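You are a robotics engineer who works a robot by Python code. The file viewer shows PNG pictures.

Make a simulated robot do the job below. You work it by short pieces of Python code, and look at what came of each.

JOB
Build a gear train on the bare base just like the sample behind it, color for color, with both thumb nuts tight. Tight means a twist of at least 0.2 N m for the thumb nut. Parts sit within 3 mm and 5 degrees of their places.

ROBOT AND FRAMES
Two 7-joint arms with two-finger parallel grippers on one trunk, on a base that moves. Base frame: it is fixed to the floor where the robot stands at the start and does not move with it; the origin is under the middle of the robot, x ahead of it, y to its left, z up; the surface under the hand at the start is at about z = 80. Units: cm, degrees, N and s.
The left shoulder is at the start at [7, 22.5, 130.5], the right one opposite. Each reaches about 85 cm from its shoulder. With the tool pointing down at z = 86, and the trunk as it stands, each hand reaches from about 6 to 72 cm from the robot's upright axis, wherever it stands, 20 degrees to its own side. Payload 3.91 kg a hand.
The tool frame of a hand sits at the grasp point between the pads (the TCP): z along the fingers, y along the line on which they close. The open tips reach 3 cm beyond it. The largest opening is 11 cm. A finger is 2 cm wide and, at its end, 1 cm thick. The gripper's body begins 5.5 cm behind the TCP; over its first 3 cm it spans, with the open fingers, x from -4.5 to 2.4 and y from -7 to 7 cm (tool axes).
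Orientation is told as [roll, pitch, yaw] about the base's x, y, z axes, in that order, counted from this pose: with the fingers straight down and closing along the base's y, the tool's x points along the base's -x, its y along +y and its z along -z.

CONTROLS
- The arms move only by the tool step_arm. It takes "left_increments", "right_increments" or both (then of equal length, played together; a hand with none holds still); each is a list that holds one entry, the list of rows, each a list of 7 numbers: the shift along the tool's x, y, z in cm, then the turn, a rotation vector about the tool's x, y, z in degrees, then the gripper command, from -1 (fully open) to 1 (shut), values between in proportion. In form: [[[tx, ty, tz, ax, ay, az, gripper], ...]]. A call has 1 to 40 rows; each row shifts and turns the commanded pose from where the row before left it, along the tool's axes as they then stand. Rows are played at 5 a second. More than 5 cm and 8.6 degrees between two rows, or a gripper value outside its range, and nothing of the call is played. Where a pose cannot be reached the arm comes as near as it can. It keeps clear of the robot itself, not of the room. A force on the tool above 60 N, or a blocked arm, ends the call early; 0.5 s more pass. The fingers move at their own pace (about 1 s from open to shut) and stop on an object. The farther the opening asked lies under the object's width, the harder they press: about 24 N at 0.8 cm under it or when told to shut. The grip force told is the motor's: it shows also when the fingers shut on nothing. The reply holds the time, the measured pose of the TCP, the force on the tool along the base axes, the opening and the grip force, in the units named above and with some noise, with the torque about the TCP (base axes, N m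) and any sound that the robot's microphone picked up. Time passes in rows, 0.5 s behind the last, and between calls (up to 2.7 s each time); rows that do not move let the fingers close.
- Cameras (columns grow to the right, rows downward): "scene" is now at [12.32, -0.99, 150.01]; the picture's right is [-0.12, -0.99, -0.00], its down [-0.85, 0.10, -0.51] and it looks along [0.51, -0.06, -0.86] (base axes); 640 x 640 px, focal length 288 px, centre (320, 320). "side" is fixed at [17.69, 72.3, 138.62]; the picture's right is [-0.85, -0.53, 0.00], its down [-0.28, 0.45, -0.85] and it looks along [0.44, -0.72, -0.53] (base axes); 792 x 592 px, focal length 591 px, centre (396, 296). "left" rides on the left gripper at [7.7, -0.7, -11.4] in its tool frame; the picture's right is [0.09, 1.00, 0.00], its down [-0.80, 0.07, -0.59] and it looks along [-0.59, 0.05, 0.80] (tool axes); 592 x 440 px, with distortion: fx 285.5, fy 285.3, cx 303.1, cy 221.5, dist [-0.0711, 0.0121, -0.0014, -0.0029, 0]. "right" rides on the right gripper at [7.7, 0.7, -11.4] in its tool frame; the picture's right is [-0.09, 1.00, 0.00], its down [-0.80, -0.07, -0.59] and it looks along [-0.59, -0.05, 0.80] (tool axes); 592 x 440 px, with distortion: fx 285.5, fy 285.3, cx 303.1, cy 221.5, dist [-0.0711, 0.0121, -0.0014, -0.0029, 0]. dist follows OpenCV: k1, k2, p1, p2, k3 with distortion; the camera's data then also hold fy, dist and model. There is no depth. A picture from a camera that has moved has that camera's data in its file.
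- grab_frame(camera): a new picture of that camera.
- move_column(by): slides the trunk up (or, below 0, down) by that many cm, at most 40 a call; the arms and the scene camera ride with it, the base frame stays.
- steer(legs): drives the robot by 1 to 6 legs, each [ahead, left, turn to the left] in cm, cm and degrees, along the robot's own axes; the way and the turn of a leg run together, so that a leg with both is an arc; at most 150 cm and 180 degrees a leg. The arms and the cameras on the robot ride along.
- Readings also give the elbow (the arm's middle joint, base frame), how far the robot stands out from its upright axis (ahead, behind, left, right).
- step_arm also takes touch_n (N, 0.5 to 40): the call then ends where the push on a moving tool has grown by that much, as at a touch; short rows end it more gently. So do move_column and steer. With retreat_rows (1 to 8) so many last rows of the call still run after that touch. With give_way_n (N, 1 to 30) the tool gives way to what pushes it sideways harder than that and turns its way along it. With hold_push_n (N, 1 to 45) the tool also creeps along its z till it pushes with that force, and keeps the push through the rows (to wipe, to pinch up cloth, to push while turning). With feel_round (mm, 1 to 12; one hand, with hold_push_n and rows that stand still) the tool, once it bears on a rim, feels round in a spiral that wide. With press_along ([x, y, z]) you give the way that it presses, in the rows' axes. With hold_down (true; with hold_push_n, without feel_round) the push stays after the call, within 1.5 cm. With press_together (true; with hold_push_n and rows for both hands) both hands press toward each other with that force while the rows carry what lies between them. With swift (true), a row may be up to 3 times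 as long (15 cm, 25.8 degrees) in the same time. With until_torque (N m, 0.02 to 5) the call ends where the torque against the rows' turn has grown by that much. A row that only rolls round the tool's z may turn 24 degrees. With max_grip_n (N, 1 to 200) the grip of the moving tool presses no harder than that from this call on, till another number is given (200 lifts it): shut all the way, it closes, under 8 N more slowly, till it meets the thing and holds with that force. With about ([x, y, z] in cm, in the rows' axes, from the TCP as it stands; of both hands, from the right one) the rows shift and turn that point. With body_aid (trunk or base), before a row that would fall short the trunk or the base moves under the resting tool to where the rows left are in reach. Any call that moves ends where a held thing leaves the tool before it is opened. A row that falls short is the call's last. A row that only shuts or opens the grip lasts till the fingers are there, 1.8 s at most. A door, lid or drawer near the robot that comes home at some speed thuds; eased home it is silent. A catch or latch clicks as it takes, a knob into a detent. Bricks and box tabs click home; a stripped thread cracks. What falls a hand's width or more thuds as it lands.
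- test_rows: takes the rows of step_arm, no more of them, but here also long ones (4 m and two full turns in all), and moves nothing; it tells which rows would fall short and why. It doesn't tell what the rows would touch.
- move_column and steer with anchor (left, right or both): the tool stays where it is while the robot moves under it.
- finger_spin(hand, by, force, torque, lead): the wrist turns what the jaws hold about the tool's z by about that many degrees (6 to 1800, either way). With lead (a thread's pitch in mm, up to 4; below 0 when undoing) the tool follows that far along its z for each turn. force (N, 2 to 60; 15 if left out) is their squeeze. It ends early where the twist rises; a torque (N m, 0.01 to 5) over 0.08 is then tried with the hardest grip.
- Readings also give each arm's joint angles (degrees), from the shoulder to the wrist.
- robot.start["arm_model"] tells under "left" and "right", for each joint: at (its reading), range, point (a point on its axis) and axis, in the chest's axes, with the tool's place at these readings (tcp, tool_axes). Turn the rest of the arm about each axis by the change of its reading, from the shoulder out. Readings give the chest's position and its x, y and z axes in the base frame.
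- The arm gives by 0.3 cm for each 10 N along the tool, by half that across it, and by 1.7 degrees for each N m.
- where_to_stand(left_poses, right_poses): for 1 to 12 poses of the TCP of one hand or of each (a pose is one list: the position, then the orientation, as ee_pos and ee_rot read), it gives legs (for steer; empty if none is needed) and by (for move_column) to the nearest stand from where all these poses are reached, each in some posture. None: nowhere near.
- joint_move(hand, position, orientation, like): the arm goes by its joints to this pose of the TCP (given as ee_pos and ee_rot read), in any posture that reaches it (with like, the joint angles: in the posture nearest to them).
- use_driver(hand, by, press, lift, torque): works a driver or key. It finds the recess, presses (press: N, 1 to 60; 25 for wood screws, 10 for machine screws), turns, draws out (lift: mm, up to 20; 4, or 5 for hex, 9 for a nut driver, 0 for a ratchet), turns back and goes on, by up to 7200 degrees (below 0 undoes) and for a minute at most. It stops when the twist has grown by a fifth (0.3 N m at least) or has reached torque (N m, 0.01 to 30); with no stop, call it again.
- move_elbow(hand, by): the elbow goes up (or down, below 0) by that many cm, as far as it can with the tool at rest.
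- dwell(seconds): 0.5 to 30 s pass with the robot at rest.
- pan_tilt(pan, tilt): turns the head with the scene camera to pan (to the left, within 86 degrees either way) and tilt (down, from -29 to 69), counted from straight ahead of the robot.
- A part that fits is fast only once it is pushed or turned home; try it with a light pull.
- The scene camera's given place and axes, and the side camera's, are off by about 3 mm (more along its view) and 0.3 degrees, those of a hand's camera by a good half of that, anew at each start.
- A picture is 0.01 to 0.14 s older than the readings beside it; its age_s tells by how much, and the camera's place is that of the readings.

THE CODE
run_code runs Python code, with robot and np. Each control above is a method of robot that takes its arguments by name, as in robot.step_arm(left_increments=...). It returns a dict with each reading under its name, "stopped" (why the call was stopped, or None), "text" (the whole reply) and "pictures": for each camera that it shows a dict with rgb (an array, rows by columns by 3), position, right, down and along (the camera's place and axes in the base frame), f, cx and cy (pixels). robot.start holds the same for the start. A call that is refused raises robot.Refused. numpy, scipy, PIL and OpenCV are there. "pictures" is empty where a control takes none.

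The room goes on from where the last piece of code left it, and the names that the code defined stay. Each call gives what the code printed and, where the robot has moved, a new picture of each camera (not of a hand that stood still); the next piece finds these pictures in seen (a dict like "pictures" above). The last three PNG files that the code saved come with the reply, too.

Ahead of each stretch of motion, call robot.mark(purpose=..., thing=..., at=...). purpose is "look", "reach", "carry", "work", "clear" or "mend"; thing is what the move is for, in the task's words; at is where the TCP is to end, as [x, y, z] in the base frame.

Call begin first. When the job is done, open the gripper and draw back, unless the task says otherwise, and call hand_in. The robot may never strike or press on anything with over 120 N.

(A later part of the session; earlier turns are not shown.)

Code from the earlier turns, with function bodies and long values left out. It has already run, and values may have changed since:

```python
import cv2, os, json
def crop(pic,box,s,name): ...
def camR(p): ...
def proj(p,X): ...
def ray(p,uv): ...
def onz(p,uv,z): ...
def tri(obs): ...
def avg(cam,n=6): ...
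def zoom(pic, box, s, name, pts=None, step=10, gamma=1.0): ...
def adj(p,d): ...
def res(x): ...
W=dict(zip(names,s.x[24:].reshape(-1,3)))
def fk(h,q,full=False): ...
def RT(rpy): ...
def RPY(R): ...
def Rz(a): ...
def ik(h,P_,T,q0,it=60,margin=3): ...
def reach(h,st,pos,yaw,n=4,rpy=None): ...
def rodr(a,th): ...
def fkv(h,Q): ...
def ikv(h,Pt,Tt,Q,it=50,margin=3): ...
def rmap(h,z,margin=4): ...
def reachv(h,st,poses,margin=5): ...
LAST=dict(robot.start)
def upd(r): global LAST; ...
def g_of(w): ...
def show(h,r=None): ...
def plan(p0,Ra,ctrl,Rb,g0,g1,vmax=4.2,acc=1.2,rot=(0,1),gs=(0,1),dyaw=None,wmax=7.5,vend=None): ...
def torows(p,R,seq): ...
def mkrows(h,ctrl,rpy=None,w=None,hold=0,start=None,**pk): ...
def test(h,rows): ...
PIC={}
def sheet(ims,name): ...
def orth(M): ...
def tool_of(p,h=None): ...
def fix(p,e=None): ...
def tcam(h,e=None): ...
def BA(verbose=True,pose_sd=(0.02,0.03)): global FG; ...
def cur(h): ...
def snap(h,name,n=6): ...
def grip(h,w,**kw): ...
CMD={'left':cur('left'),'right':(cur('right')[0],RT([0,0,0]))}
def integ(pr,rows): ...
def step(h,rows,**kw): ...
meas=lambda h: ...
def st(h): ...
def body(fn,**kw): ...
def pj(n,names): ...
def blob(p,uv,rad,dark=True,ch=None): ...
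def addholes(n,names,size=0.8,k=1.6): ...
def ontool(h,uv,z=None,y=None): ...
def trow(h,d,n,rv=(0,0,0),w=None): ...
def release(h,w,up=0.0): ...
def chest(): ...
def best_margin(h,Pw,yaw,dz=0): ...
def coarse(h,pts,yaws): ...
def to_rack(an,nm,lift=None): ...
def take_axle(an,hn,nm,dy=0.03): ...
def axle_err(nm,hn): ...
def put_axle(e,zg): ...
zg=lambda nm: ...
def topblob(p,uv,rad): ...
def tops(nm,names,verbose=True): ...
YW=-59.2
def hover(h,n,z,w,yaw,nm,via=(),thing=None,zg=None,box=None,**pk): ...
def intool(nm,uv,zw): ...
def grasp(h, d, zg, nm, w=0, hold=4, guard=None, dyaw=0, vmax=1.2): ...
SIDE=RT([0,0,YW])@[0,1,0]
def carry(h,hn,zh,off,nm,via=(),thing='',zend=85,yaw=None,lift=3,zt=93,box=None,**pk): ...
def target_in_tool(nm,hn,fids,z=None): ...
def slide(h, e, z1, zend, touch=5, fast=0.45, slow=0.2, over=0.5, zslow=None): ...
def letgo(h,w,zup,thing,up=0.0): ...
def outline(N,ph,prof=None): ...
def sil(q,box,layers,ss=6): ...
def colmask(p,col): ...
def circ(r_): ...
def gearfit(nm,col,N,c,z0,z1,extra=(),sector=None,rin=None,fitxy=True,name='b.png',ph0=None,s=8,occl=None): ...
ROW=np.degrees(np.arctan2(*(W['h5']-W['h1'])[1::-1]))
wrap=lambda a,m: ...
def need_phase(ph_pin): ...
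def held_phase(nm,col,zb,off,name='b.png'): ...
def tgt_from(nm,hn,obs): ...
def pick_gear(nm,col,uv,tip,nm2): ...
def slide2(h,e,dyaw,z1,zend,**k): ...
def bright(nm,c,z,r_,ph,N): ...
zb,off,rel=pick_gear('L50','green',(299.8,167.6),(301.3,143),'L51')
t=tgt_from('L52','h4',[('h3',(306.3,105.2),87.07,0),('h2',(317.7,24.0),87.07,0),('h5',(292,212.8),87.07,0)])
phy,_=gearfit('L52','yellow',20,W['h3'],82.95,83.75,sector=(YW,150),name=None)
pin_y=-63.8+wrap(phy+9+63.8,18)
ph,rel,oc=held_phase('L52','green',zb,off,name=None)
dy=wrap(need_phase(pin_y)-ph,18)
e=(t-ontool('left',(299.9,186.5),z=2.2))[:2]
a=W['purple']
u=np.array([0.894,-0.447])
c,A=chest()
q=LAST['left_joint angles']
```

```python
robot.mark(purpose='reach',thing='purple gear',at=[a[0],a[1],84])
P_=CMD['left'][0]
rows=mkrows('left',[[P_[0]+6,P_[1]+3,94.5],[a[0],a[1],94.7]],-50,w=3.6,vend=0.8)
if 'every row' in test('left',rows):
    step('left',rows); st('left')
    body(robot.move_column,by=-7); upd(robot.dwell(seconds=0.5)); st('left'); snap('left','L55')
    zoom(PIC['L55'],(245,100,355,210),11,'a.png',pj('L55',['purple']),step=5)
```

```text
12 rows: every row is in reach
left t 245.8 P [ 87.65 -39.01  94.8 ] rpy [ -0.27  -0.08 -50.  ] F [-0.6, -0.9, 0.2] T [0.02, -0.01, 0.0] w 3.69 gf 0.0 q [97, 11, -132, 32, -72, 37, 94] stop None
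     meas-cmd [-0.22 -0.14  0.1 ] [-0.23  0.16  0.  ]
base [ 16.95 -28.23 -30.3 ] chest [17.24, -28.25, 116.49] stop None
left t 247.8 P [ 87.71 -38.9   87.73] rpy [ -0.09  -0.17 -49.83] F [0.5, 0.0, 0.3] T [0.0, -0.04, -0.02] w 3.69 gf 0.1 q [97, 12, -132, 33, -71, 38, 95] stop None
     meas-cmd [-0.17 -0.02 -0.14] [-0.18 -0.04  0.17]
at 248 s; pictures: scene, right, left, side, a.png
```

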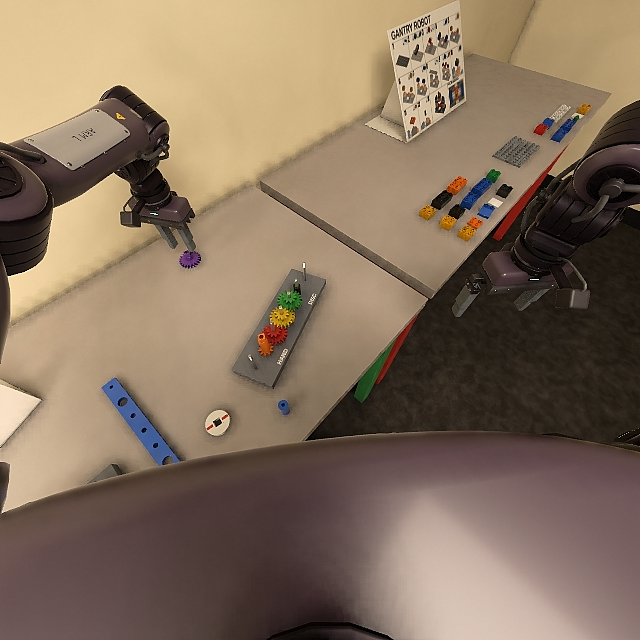

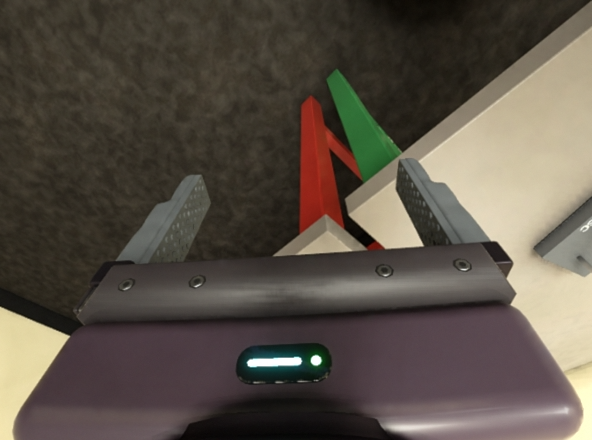

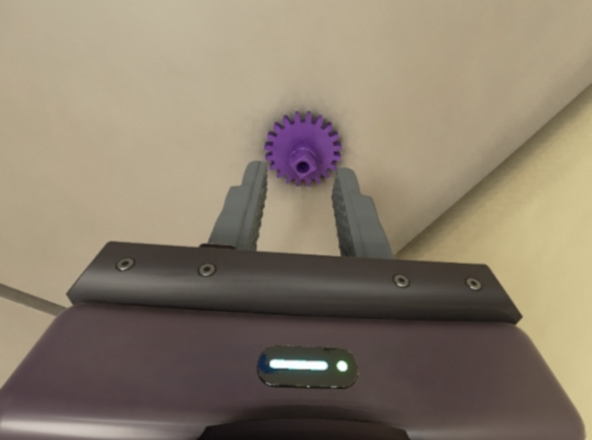

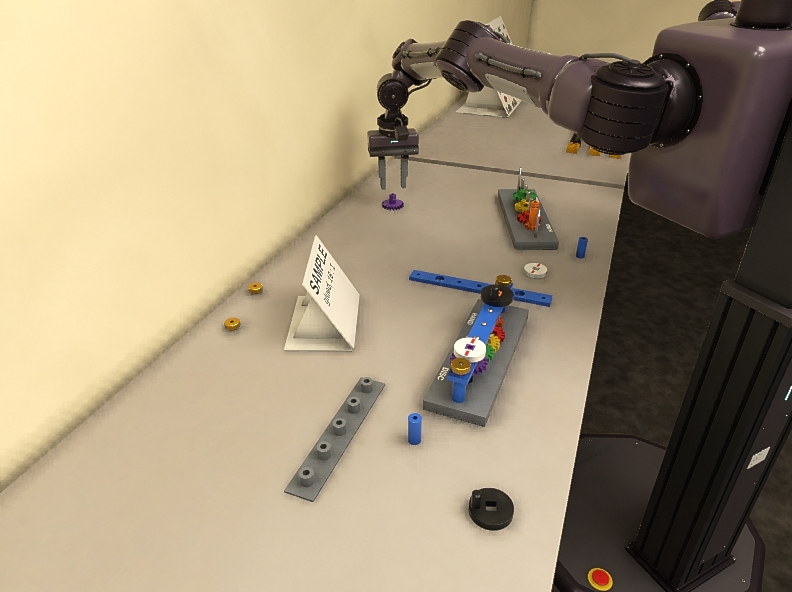

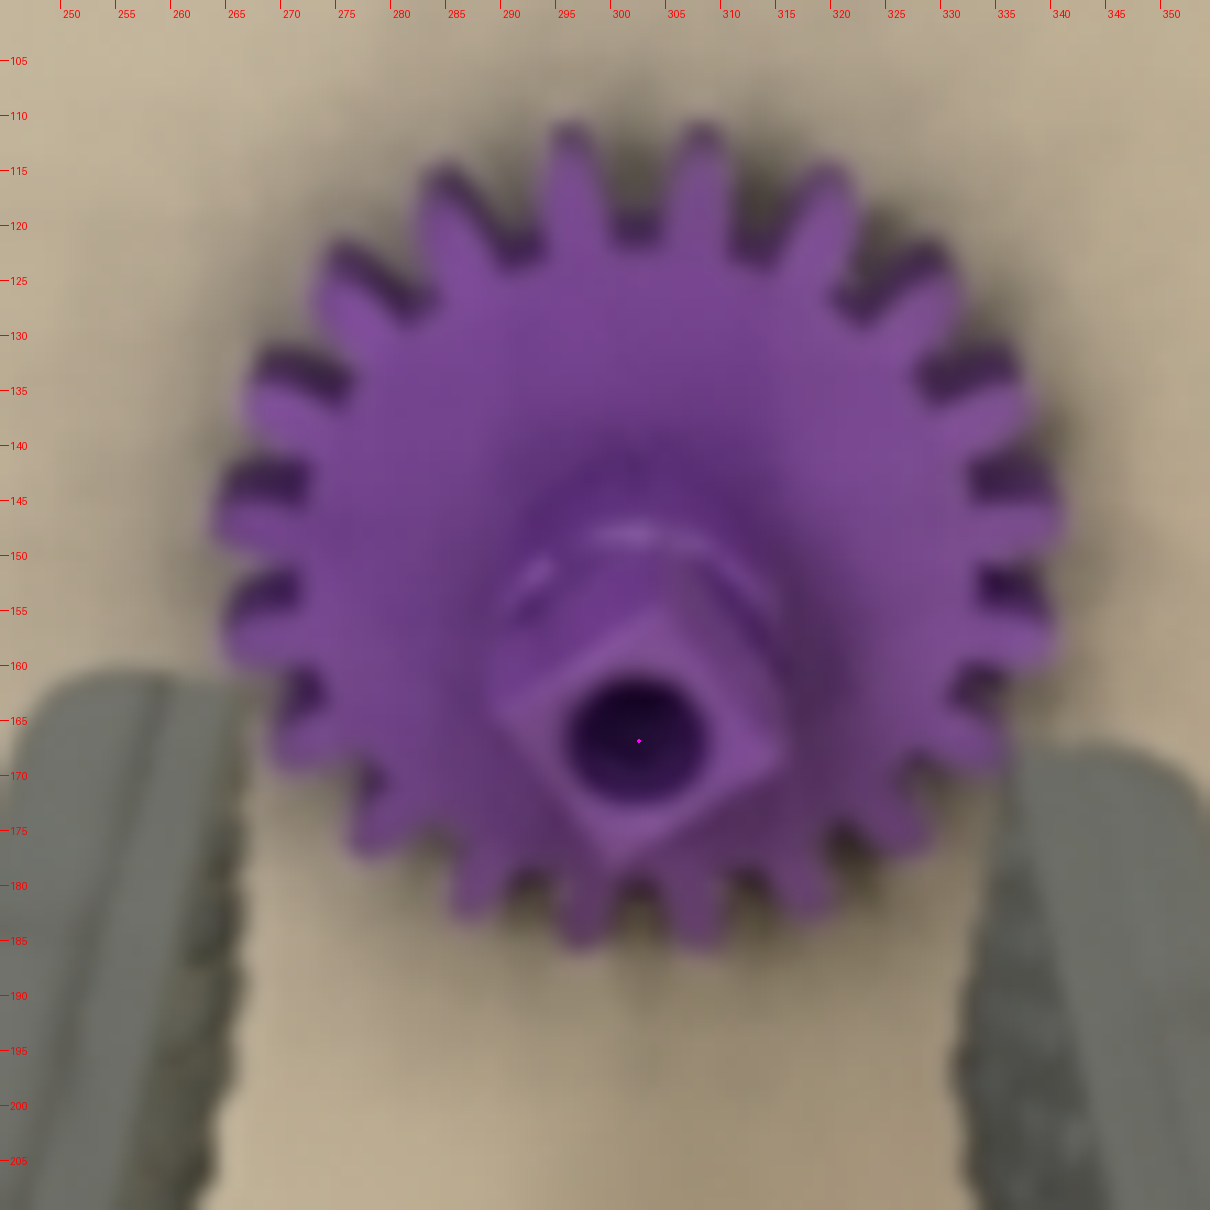

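```python
def sqang(nm,uvs,z):
    X=onz(fix(PIC[nm]),uvs,z)[:,:2]; c=X.mean(0); D=X-c; a=np.arctan2(D[:,1],D[:,0])
    m=np.degrees(np.angle(np.exp(4j*a).mean()))/4; print(nm,'side',np.hypot(*D.T).mean()*2**.5,'centre',c); return (m+45)%90,c
so,_=sqang('L43',[(295,146.3),(311.3,173.8),(341.5,159),(326,130.5)],87.95)
sp,_=sqang('L55',[(289.3,164),(300,178),(315.8,169),(305,155)],83.0)
d,X=intool('L55',(302.4,166.7),83.0)
php,c=gearfit('L55','purple',20,X,80.0,80.8,sector=(130,120),name=None); print(d,X)
phg,_=gearfit('L54','green',20,W['h4'],83.9,84.7,sector=(YW,150),name=None); pin_g=-57.1+wrap(phg+9+57.1,18)
need=need_phase(pin_g); print('so',so,'sp',sp,'php',php,'pin_g',pin_g,'need',need)
for k in range(5):
    rot=wrap(need-php,18)+18*(k-2); s_=sp+rot
    print('turn',round(rot,1),'square off row',round(wrap(s_-ROW,90),1),[ (round(D),round(wrap(s_+D/16-ROW,90),1)) for D in wrap(ROW-so,90)+90*np.arange(-2,3)])
print('sample',sqang('L0',[(189.7,37.8),(202.3,36.8),(205,51.3),(192.7,52.3)],88.0),sqang('L0',[(345,23.3),(358.3,22.3),(358,37.5),(345,38.5)],88.0),np.degrees(np.arctan2(*(W['SnD']-W['SnH'])[1::-1])))
```

```text
L43 side 1.2108140598778723 centre [ 53.66 -40.98]
L55 side 1.1556838316825648 centre [ 87.82 -38.83]
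L55 purple 20 phase 0.35 centre [ 87.87 -38.87] shift [ 0.04 -0.04] rms 0.09
[-0.02  0.13  4.73] [ 87.82 -38.84  83.  ]
L54 green 20 phase 5.85 centre [ 59.53 -50.81] shift [-0.04 -0.02] rms 0.132
so 70.96194824369448 sp 78.62877850587546 php 0.34628244780230566 pin_g -57.147599955731955 need 2.6943992382012993
turn -33.7 square off row 14.2 [(-220, np.float64(0.5)), (-130, np.float64(6.1)), (-40, np.float64(11.7)), (50, np.float64(17.3)), (140, np.float64(23.0))]
turn -15.7 square off row 32.2 [(-220, np.float64(18.5)), (-130, np.float64(24.1)), (-40, np.float64(29.7)), (50, np.float64(35.3)), (140, np.float64(41.0))]
turn 2.3 square off row -39.8 [(-220, np.float64(36.5)), (-130, np.float64(42.1)), (-40, np.float64(-42.3)), (50, np.float64(-36.7)), (140, np.float64(-31.0))]
turn 20.3 square off row -21.8 [(-220, np.float64(-35.5)), (-130, np.float64(-29.9)), (-40, np.float64(-24.3)), (50, np.float64(-18.7)), (140, np.float64(-13.0))]
turn 38.3 square off row -3.8 [(-220, np.float64(-17.5)), (-130, np.float64(-11.9)), (-40, np.float64(-6.3)), (50, np.float64(-0.7)), (140, np.float64(5.0))]
L0 side 1.2752547192204193 centre [46.11 -3.58]
L0 side 1.2849798314386573 centre [43.65 11.48]
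sample (np.float64(7.013159674627133), array([46.11, -3.58])) (np.float64(9.296394607197264), array([43.65, 11.48])) 99.31068719367083
at 248 s; pictures: none, as the robot has not moved
```

```python
grasp('left',d,84.05,'L56',dyaw=38.5,vmax=1.3)
zb=cur('left')[0][2]-80.0
zoom(PIC['L56'],(245,115,355,225),10,'c.png',step=5)
if 1.4<LAST['left_width']<1.9:
    c,dm=blob(PIC['L56'],proj(tcam('left'),[0,0,zb-3.0]),10); off=ontool('left',c,z=zb-3.0); print(c,dm,off)
    ph,rel,oc=held_phase('L56','purple',zb,off); print('rel',rel,oc)
    yaw=-63+wrap(need-rel+63,18); print('yaw',yaw)
    robot.mark(purpose='carry',thing='purple gear',at=[61.5,-54,89])
    body(robot.move_column,by=12); CMD['left']=(cur('left')[0]-[0,0,0],CMD['left'][1])
    P_=CMD['left'][0]
    carry('left','h5',92.3,off*(np.abs(off)<0.3),'L57',via=[W['h5']*[1,1,0]+8*SIDE+[0,0,94.5]],lift=0.001,thing='purple gear',zend=89,zt=94,yaw=yaw,rot=(0.0,0.8),box=(240,5,365,260))
```

```text
left t 251.5 P [ 87.87 -38.75  84.08] rpy [ -0.06  -0.2  -11.42] F [-0.4, 0.3, -0.9] T [0.01, 0.0, 0.01] w 1.61 gf 23.8 q [90, 9, -128, 23, -72, 34, 129] stop None
     meas-cmd [-0.12  0.05 -0.11] [-0.1  -0.18  0.08]
(np.float64(300.2304702744894), np.float64(197.3565272538051)) 14.547140430713574 [0.01 0.02 1.08]
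L56 purple 20 phase 0.23 centre [ 87.89 -38.75] shift [ 0.02 -0.01] rms 0.085
rel -6.343220291640179 [-0.01  0.01  3.68]
yaw -62.96238047015852
base [ 16.95 -28.23 -30.3 ] chest [17.38, -28.43, 128.78] stop None
17 rows: every row is in reach
left t 257.8 P [ 61.79 -53.98  92.38] rpy [ -0.07  -0.12 -62.83] F [0.3, -1.1, 1.1] T [0.02, 0.02, -0.02] w 1.61 gf 24.0 q [94, 4, -116, 73, -66, 11, 127] stop None
     meas-cmd [0.23 0.08 0.08] [-0.14  0.01  0.14]
at 258 s; pictures: scene, right, left, side, c.png, b.png, a.png
```

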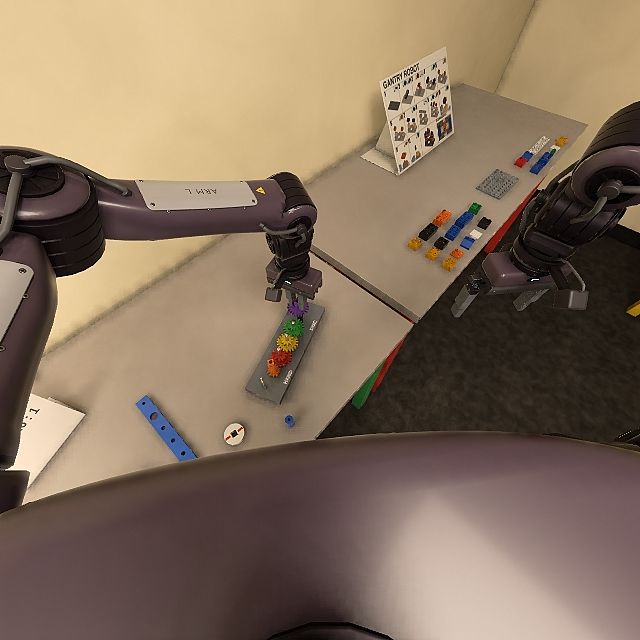

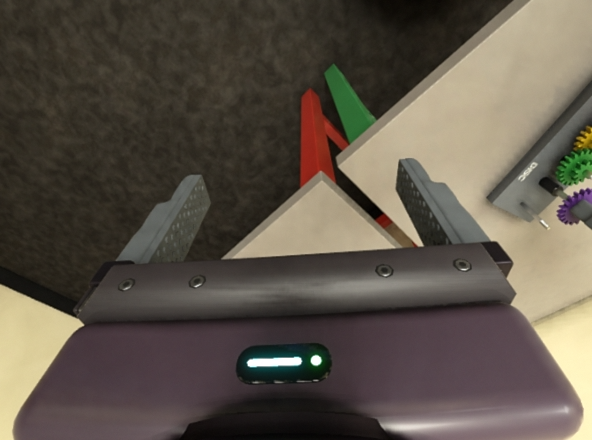

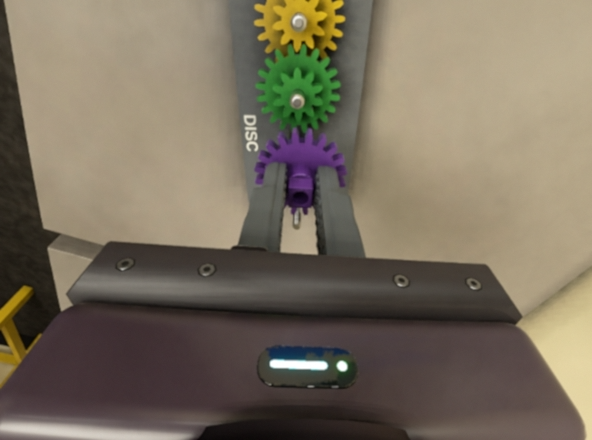

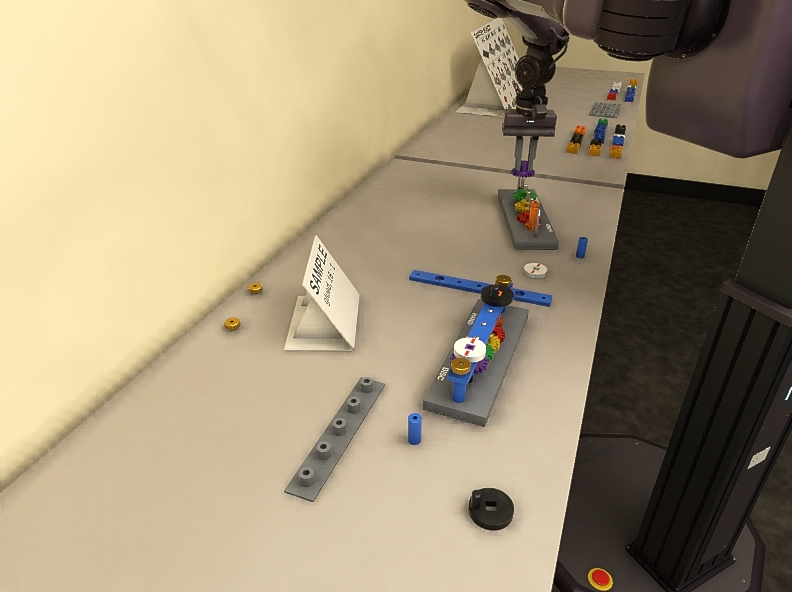

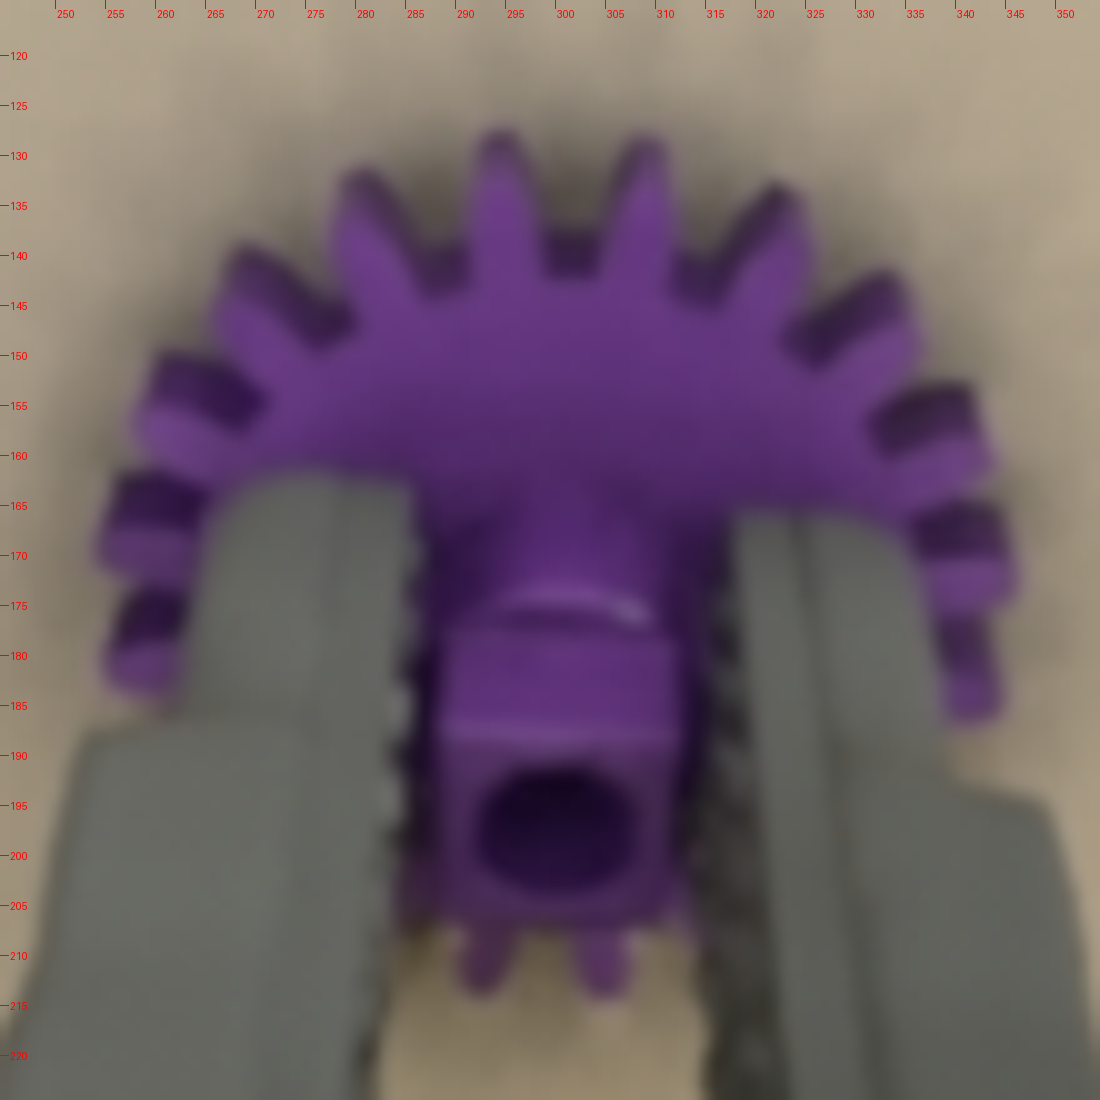

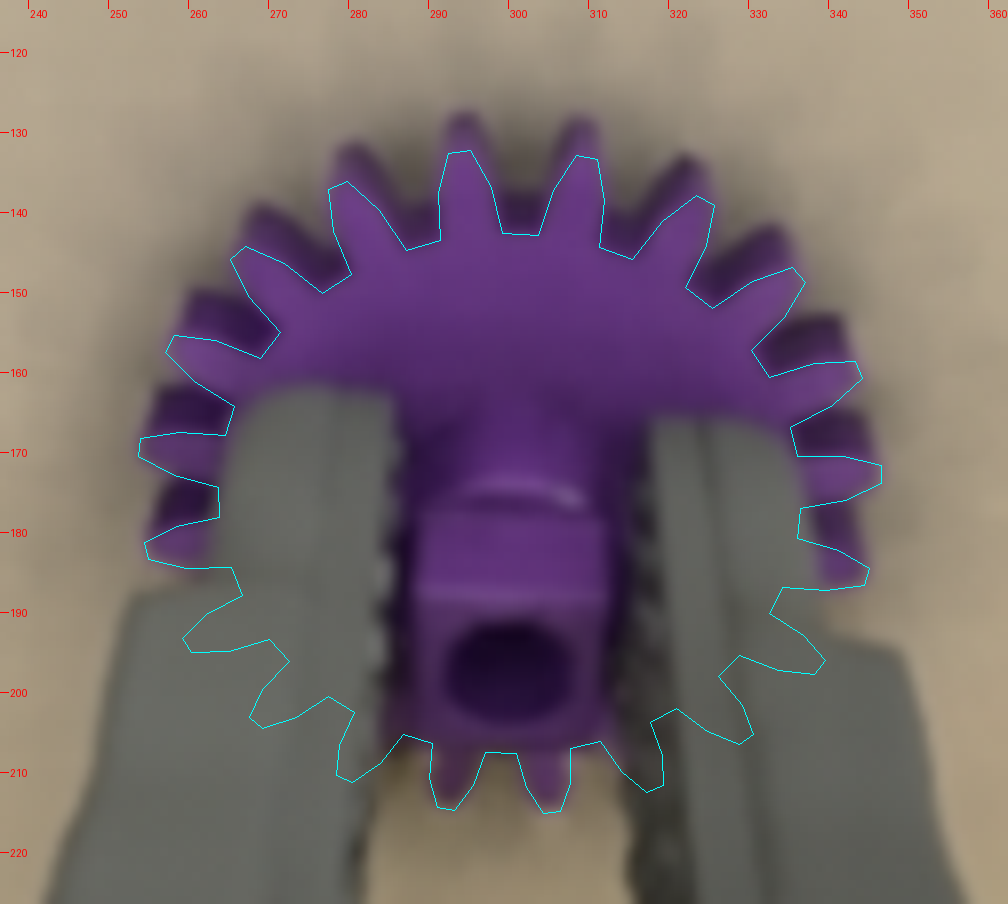

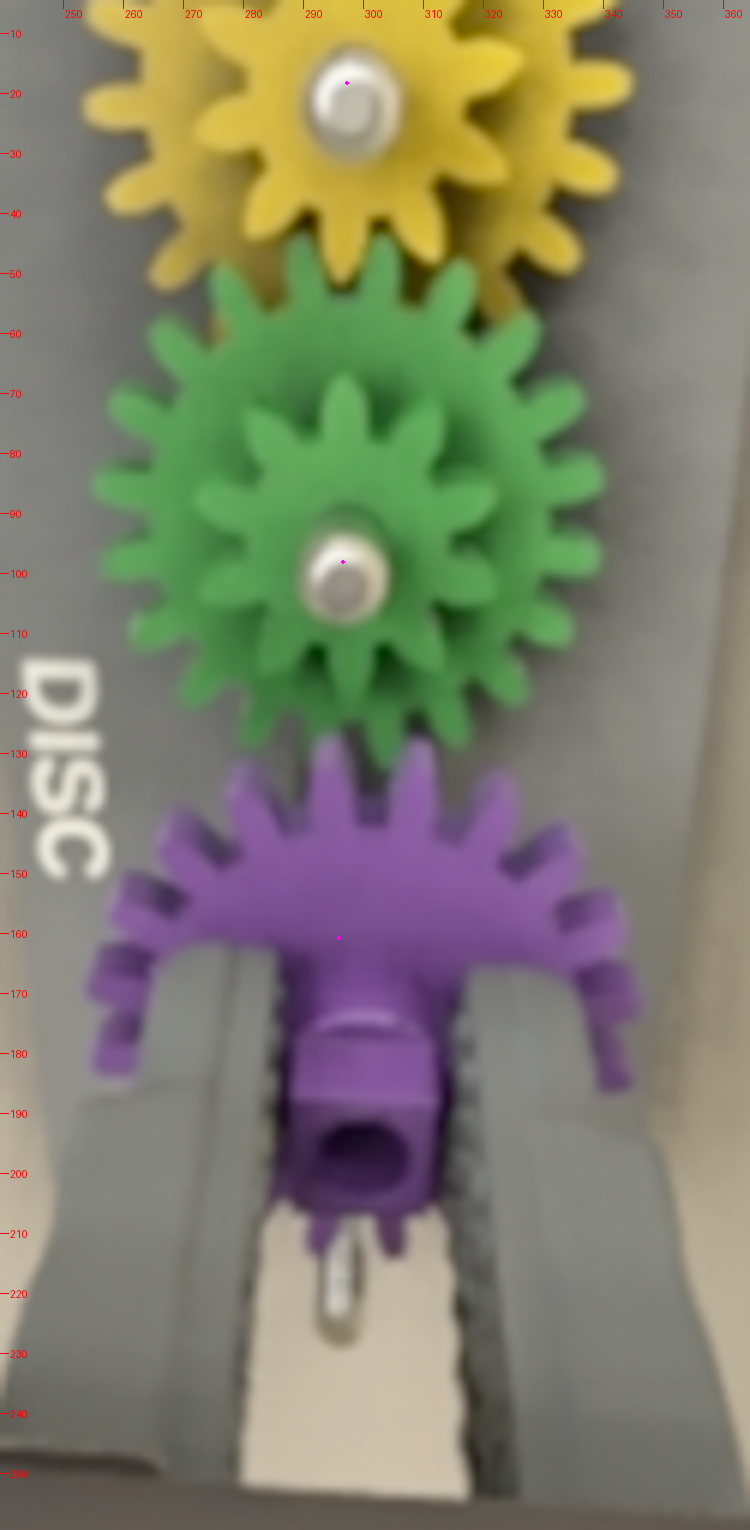

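```python
t=tgt_from('L57','h5',[('h4',(296.6,102),87.07,0),('h3',(298,22),87.07,0)])
phg,_=gearfit('L57','green',20,W['h4'],83.9,84.7,sector=(YW+180,140),name=None); pin_g=-57.1+wrap(phg+9+57.1,18); print('green pinion',pin_g)
ph,rel,oc=held_phase('L57','purple',zb,off,name=None); dy=wrap(need_phase(pin_g)-ph,18); print('phase error',dy)
e=(t-ontool('left',(299.9,197.1),z=zb-3.0))[:2]; print(e)
z=slide2('left',e,dy,91.6,88.95); snap('left','L58')
zoom(PIC['L58'],(240,70,365,230),7,'a.png')
```

```text
h4 [ 0.1  -0.17]
   h3 [ 0.11 -0.12]
target in tool [-0.12 -0.25  5.38]
L57 green 20 phase 6.12 centre [ 59.68 -50.89] shift [ 0.11 -0.1 ] rms 0.216
green pinion -56.88330366696933
L57 purple 20 phase 2.87 centre [ 61.78 -53.95] shift [-0.02  0.02] rms 0.117
phase error -0.31217323301284416
[-0.15 -0.26]
left t 259.5 P [ 61.45 -54.25  91.21] rpy [ -0.01  -0.11 -63.36] F [1.0, -0.5, -0.3] T [-0.01, 0.01, -0.02] w 1.61 gf 23.9 q [92, 3, -117, 71, -65, 10, 127] stop stopped in row 6 (left hand): the force on the tool changed by as much as was asked; the commanded pose now lies on the row's line, as far along as the tool got
   >> stopped in row 6 (left hand): the force on the tool changed by as much as was asked; the commanded pose now lies on the row's line, as far along as the tool got
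     meas-cmd [0. 0. 0.] [-0.11 -0.04 -0.08]
at 260 s; pictures: scene, left, side, a.png
```

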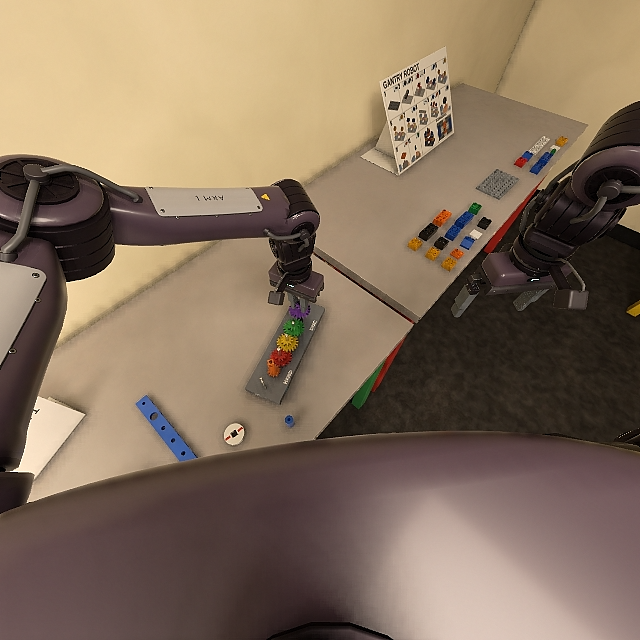

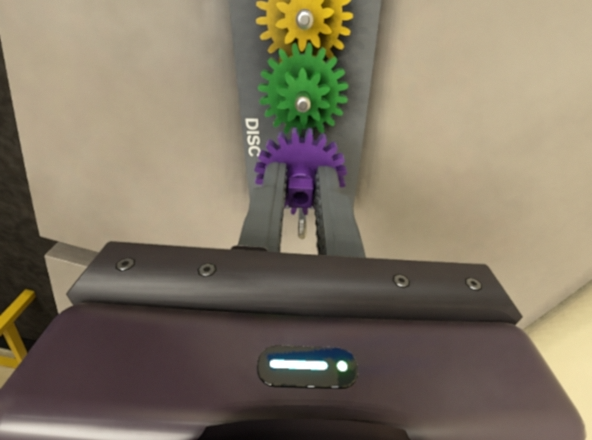

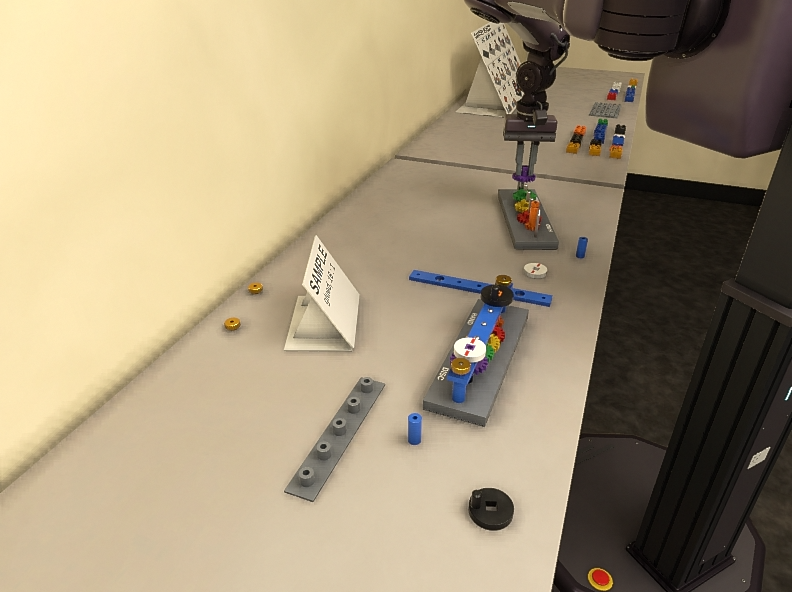

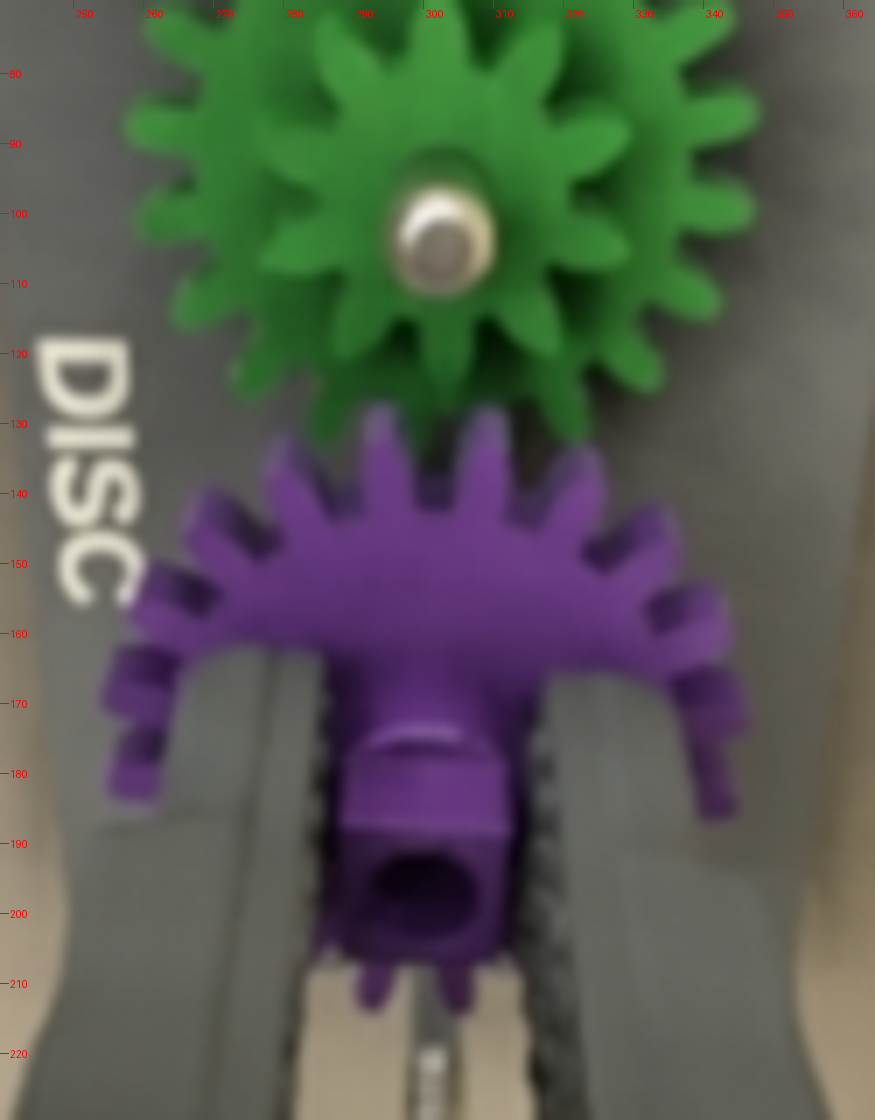

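```python
zoom(PIC['L58'],(285,5,325,45),12,'a.png',step=5); zoom(PIC['L58'],(280,185,325,250),12,'b.png',step=5,gamma=0.7)
t=tgt_from('L58','h5',[('h4',(302.5,105.2),87.07,0),('h3',(304.7,19.5),87.07,0)])
print(ontool('left',(300.0,197.5),z=zb-3.0))
ph,rel,oc=held_phase('L58','purple',zb,off,name=None); print(oc,wrap(need_phase(pin_g)-ph,18))
print(tops('L54',['h5'])); tgt_from('L54','h5',[('h4',(300.7,162),87.07,0),('h3',(309.3,102.5),87.07,0),('h2',(320.3,21.5),87.07,0)])
zoom(PIC['L54'],(280,140,325,225),10,'c.png',step=5)
```

```text
h4 [ 0.02 -0.14]
   h3 [ 0.05 -0.08]
target in tool [0.03 0.12 4.21]
[0.   0.01 1.08]
L58 purple 20 phase 2.71 centre [ 61.46 -54.23] shift [-0.01  0.  ] rms 0.124
[0.02 0.01 3.68] -0.1510917776509455
L54 h5 [295.56 211.04] dia 0.77 off [-0.03  0.12]
[[-0.03  0.12]]
   h4 [-0.12  0.09]
   h3 [ 0. -0.]
   h2 [-0.03  0.1 ]
target in tool [-3.81 -0.08  5.29]
at 260 s; pictures: a.png, b.png, c.png
```

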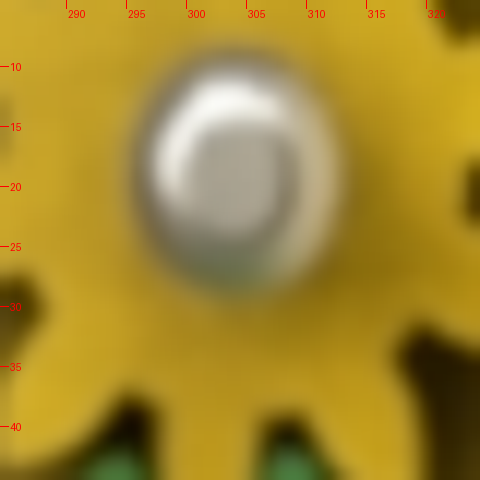

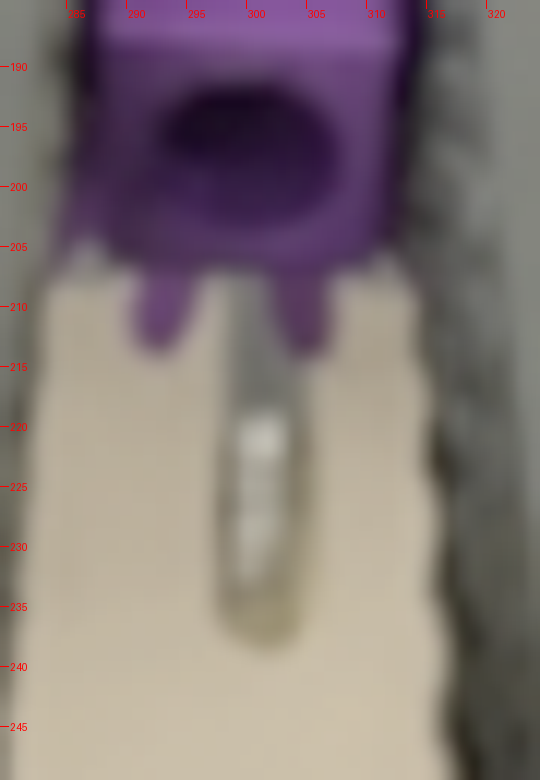

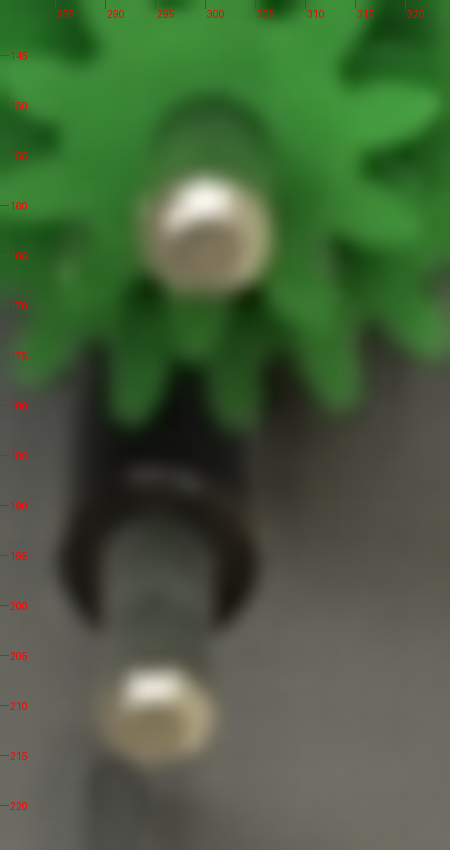

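```python
robot.mark(purpose='mend',thing='purple gear',at=[61.55,-54.15,89])
step('left',trow('left',(0.01,0.16,-0.25),2)+trow('left',(0,0,0),1)); st('left'); snap('left','L59')
p=PIC['L59']; 
def shift_between(a,b,box):
    A=PIC[a]['rgb'].astype(np.float32)[box[1]:box[3],box[0]:box[2]]; m=12
    B=PIC[b]['rgb'].astype(np.float32)[max(0,box[1]-m):box[3]+m,box[0]-m:box[2]+m]; R=cv2.matchTemplate(B,A,cv2.TM_CCOEFF_NORMED); j,i=np.unravel_index(R.argmax(),R.shape)
    f=lambda l,c,r:0.5*(l-r)/(l-2*c+r)
    return np.array([i+f(*R[j,i-1:i+2])-m,j+f(*R[j-1:j+2,i])-min(m,box[1])])
s4=shift_between('L58','L59',(292,94,314,116)); print(s4)
t=tgt_from('L59','h5',[('h4',np.array((302.5,105.2))+s4,87.07,0)])
e=np.array([t[0]-0.0,t[1]+0.03])*0.7; print(e)
if np.abs(e).max()<0.15:
    rows=trow('left',(e[0],e[1],0.1),1)+trow('left',(0,0,2.9),14)
    step('left',rows,touch_n=5); st('left'); snap('left','L60')
    zoom(PIC['L60'],(240,70,365,230),7,'a.png')
```

```text
left t 260.2 P [ 61.62 -54.06  91.31] rpy [ -0.02   0.07 -63.43] F [0.4, -0.1, -1.0] T [0.03, 0.0, 0.01] w 1.61 gf 24.4 q [93, 4, -117, 71, -65, 11, 126] stop None
     meas-cmd [ 0.03  0.11 -0.14] [ 0.05  0.04 -0.16]
[-3.76 -0.24]
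   h4 [ 0.02 -0.06]
target in tool [-0.03 -0.11  4.31]
[-0.02 -0.05]
left t 263.6 P [ 61.6  -54.26  89.03] rpy [ -0.12   0.01 -63.29] F [-0.3, -0.4, -0.5] T [0.0, 0.0, 0.03] w 1.61 gf 23.4 q [90, 2, -118, 68, -64, 10, 125] stop stopped in row 15 (left hand): the force on the tool changed by as much as was asked; the commanded pose now lies on the row's line, as far along as the tool got
   >> stopped in row 15 (left hand): the force on the tool changed by as much as was asked; the commanded pose now lies on the row's line, as far along as the tool got
     meas-cmd [0. 0. 0.] [-0.04  0.11 -0.02]
at 264 s; pictures: scene, left, side, a.png
```

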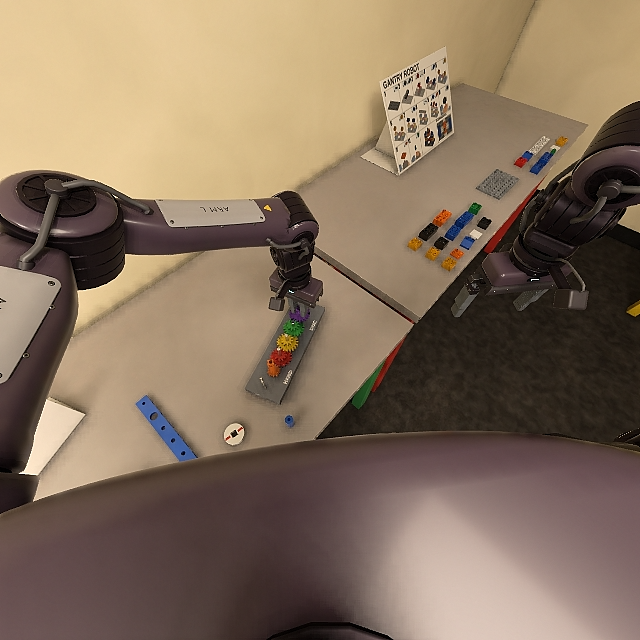

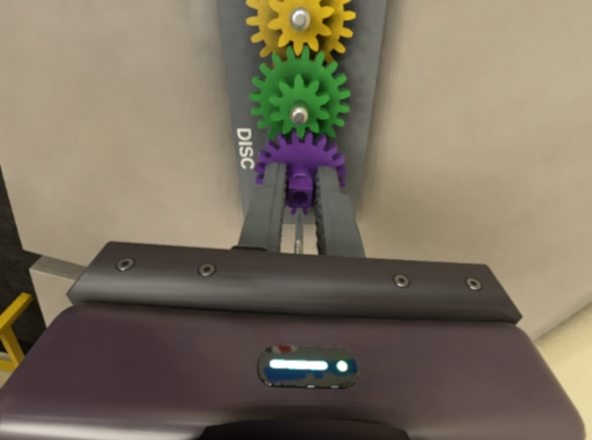

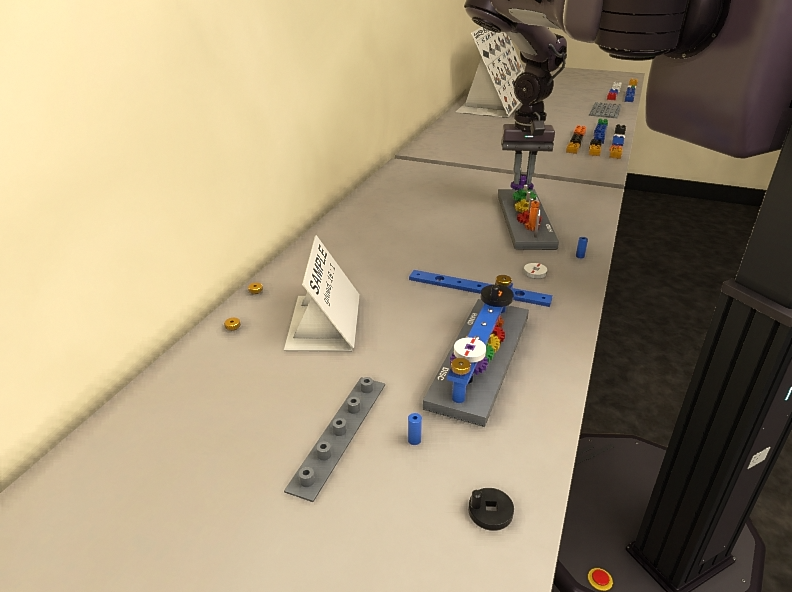

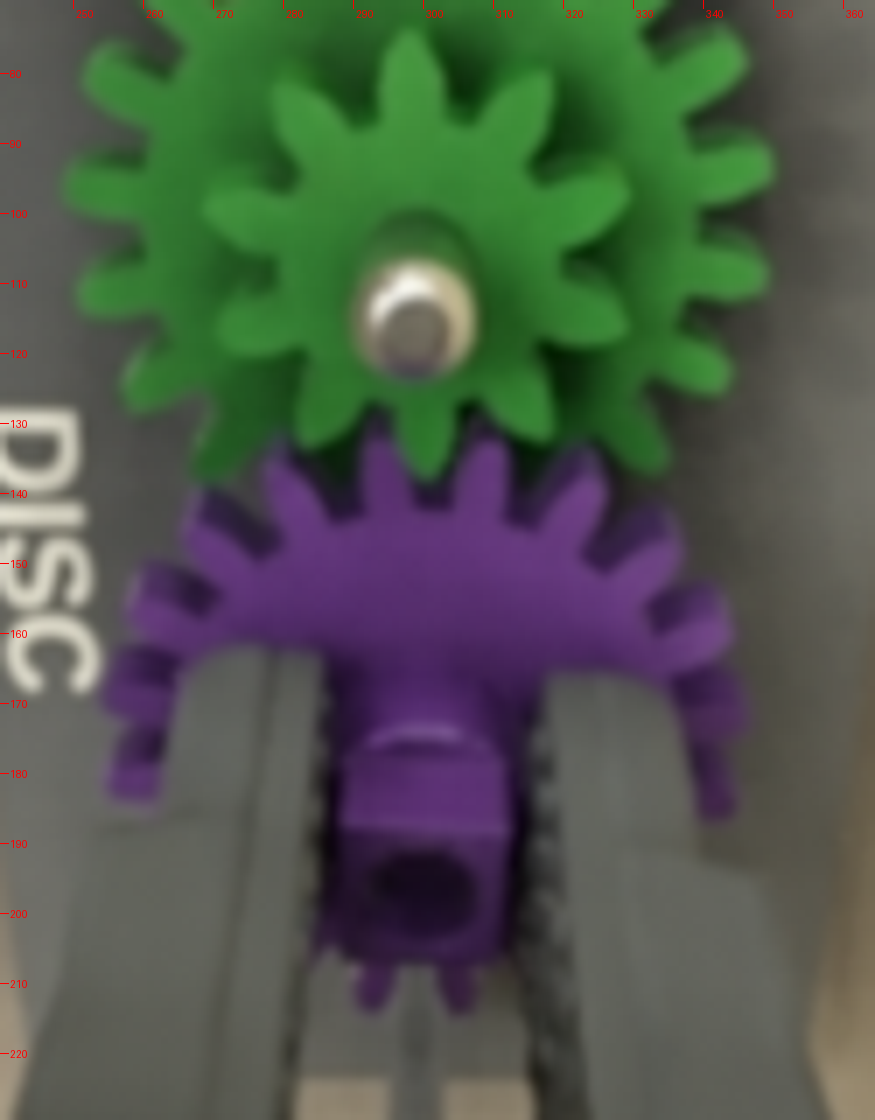

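```python
letgo('left',3.4,92.6,'purple gear'); snap('left','L61')
P_=CMD['left'][0]
hover('left','postR',88.4,3.4,-72,'L62',via=[[P_[0]-4,P_[1]-1,93.2],[45,-43,92.5]],thing='blue post',zg=84.3)
zoom(PIC['L61'],(245,70,355,250),6,'b.png',step=5)
```

```text
13 rows: every row is in reach
left t 268.6 P [ 41.82 -37.28  88.24] rpy [  0.07   0.13 -71.66] F [-0.6, 0.1, 0.4] T [0.0, -0.02, -0.01] w 3.39 gf 0.0 q [87, 15, -119, 123, -66, -18, 153] stop None
     meas-cmd [ 0.05  0.22 -0.16] [ 0.14 -0.02  0.34]
[298.   174.12]
at 269 s; pictures: scene, left, side, a.png, b.png
```

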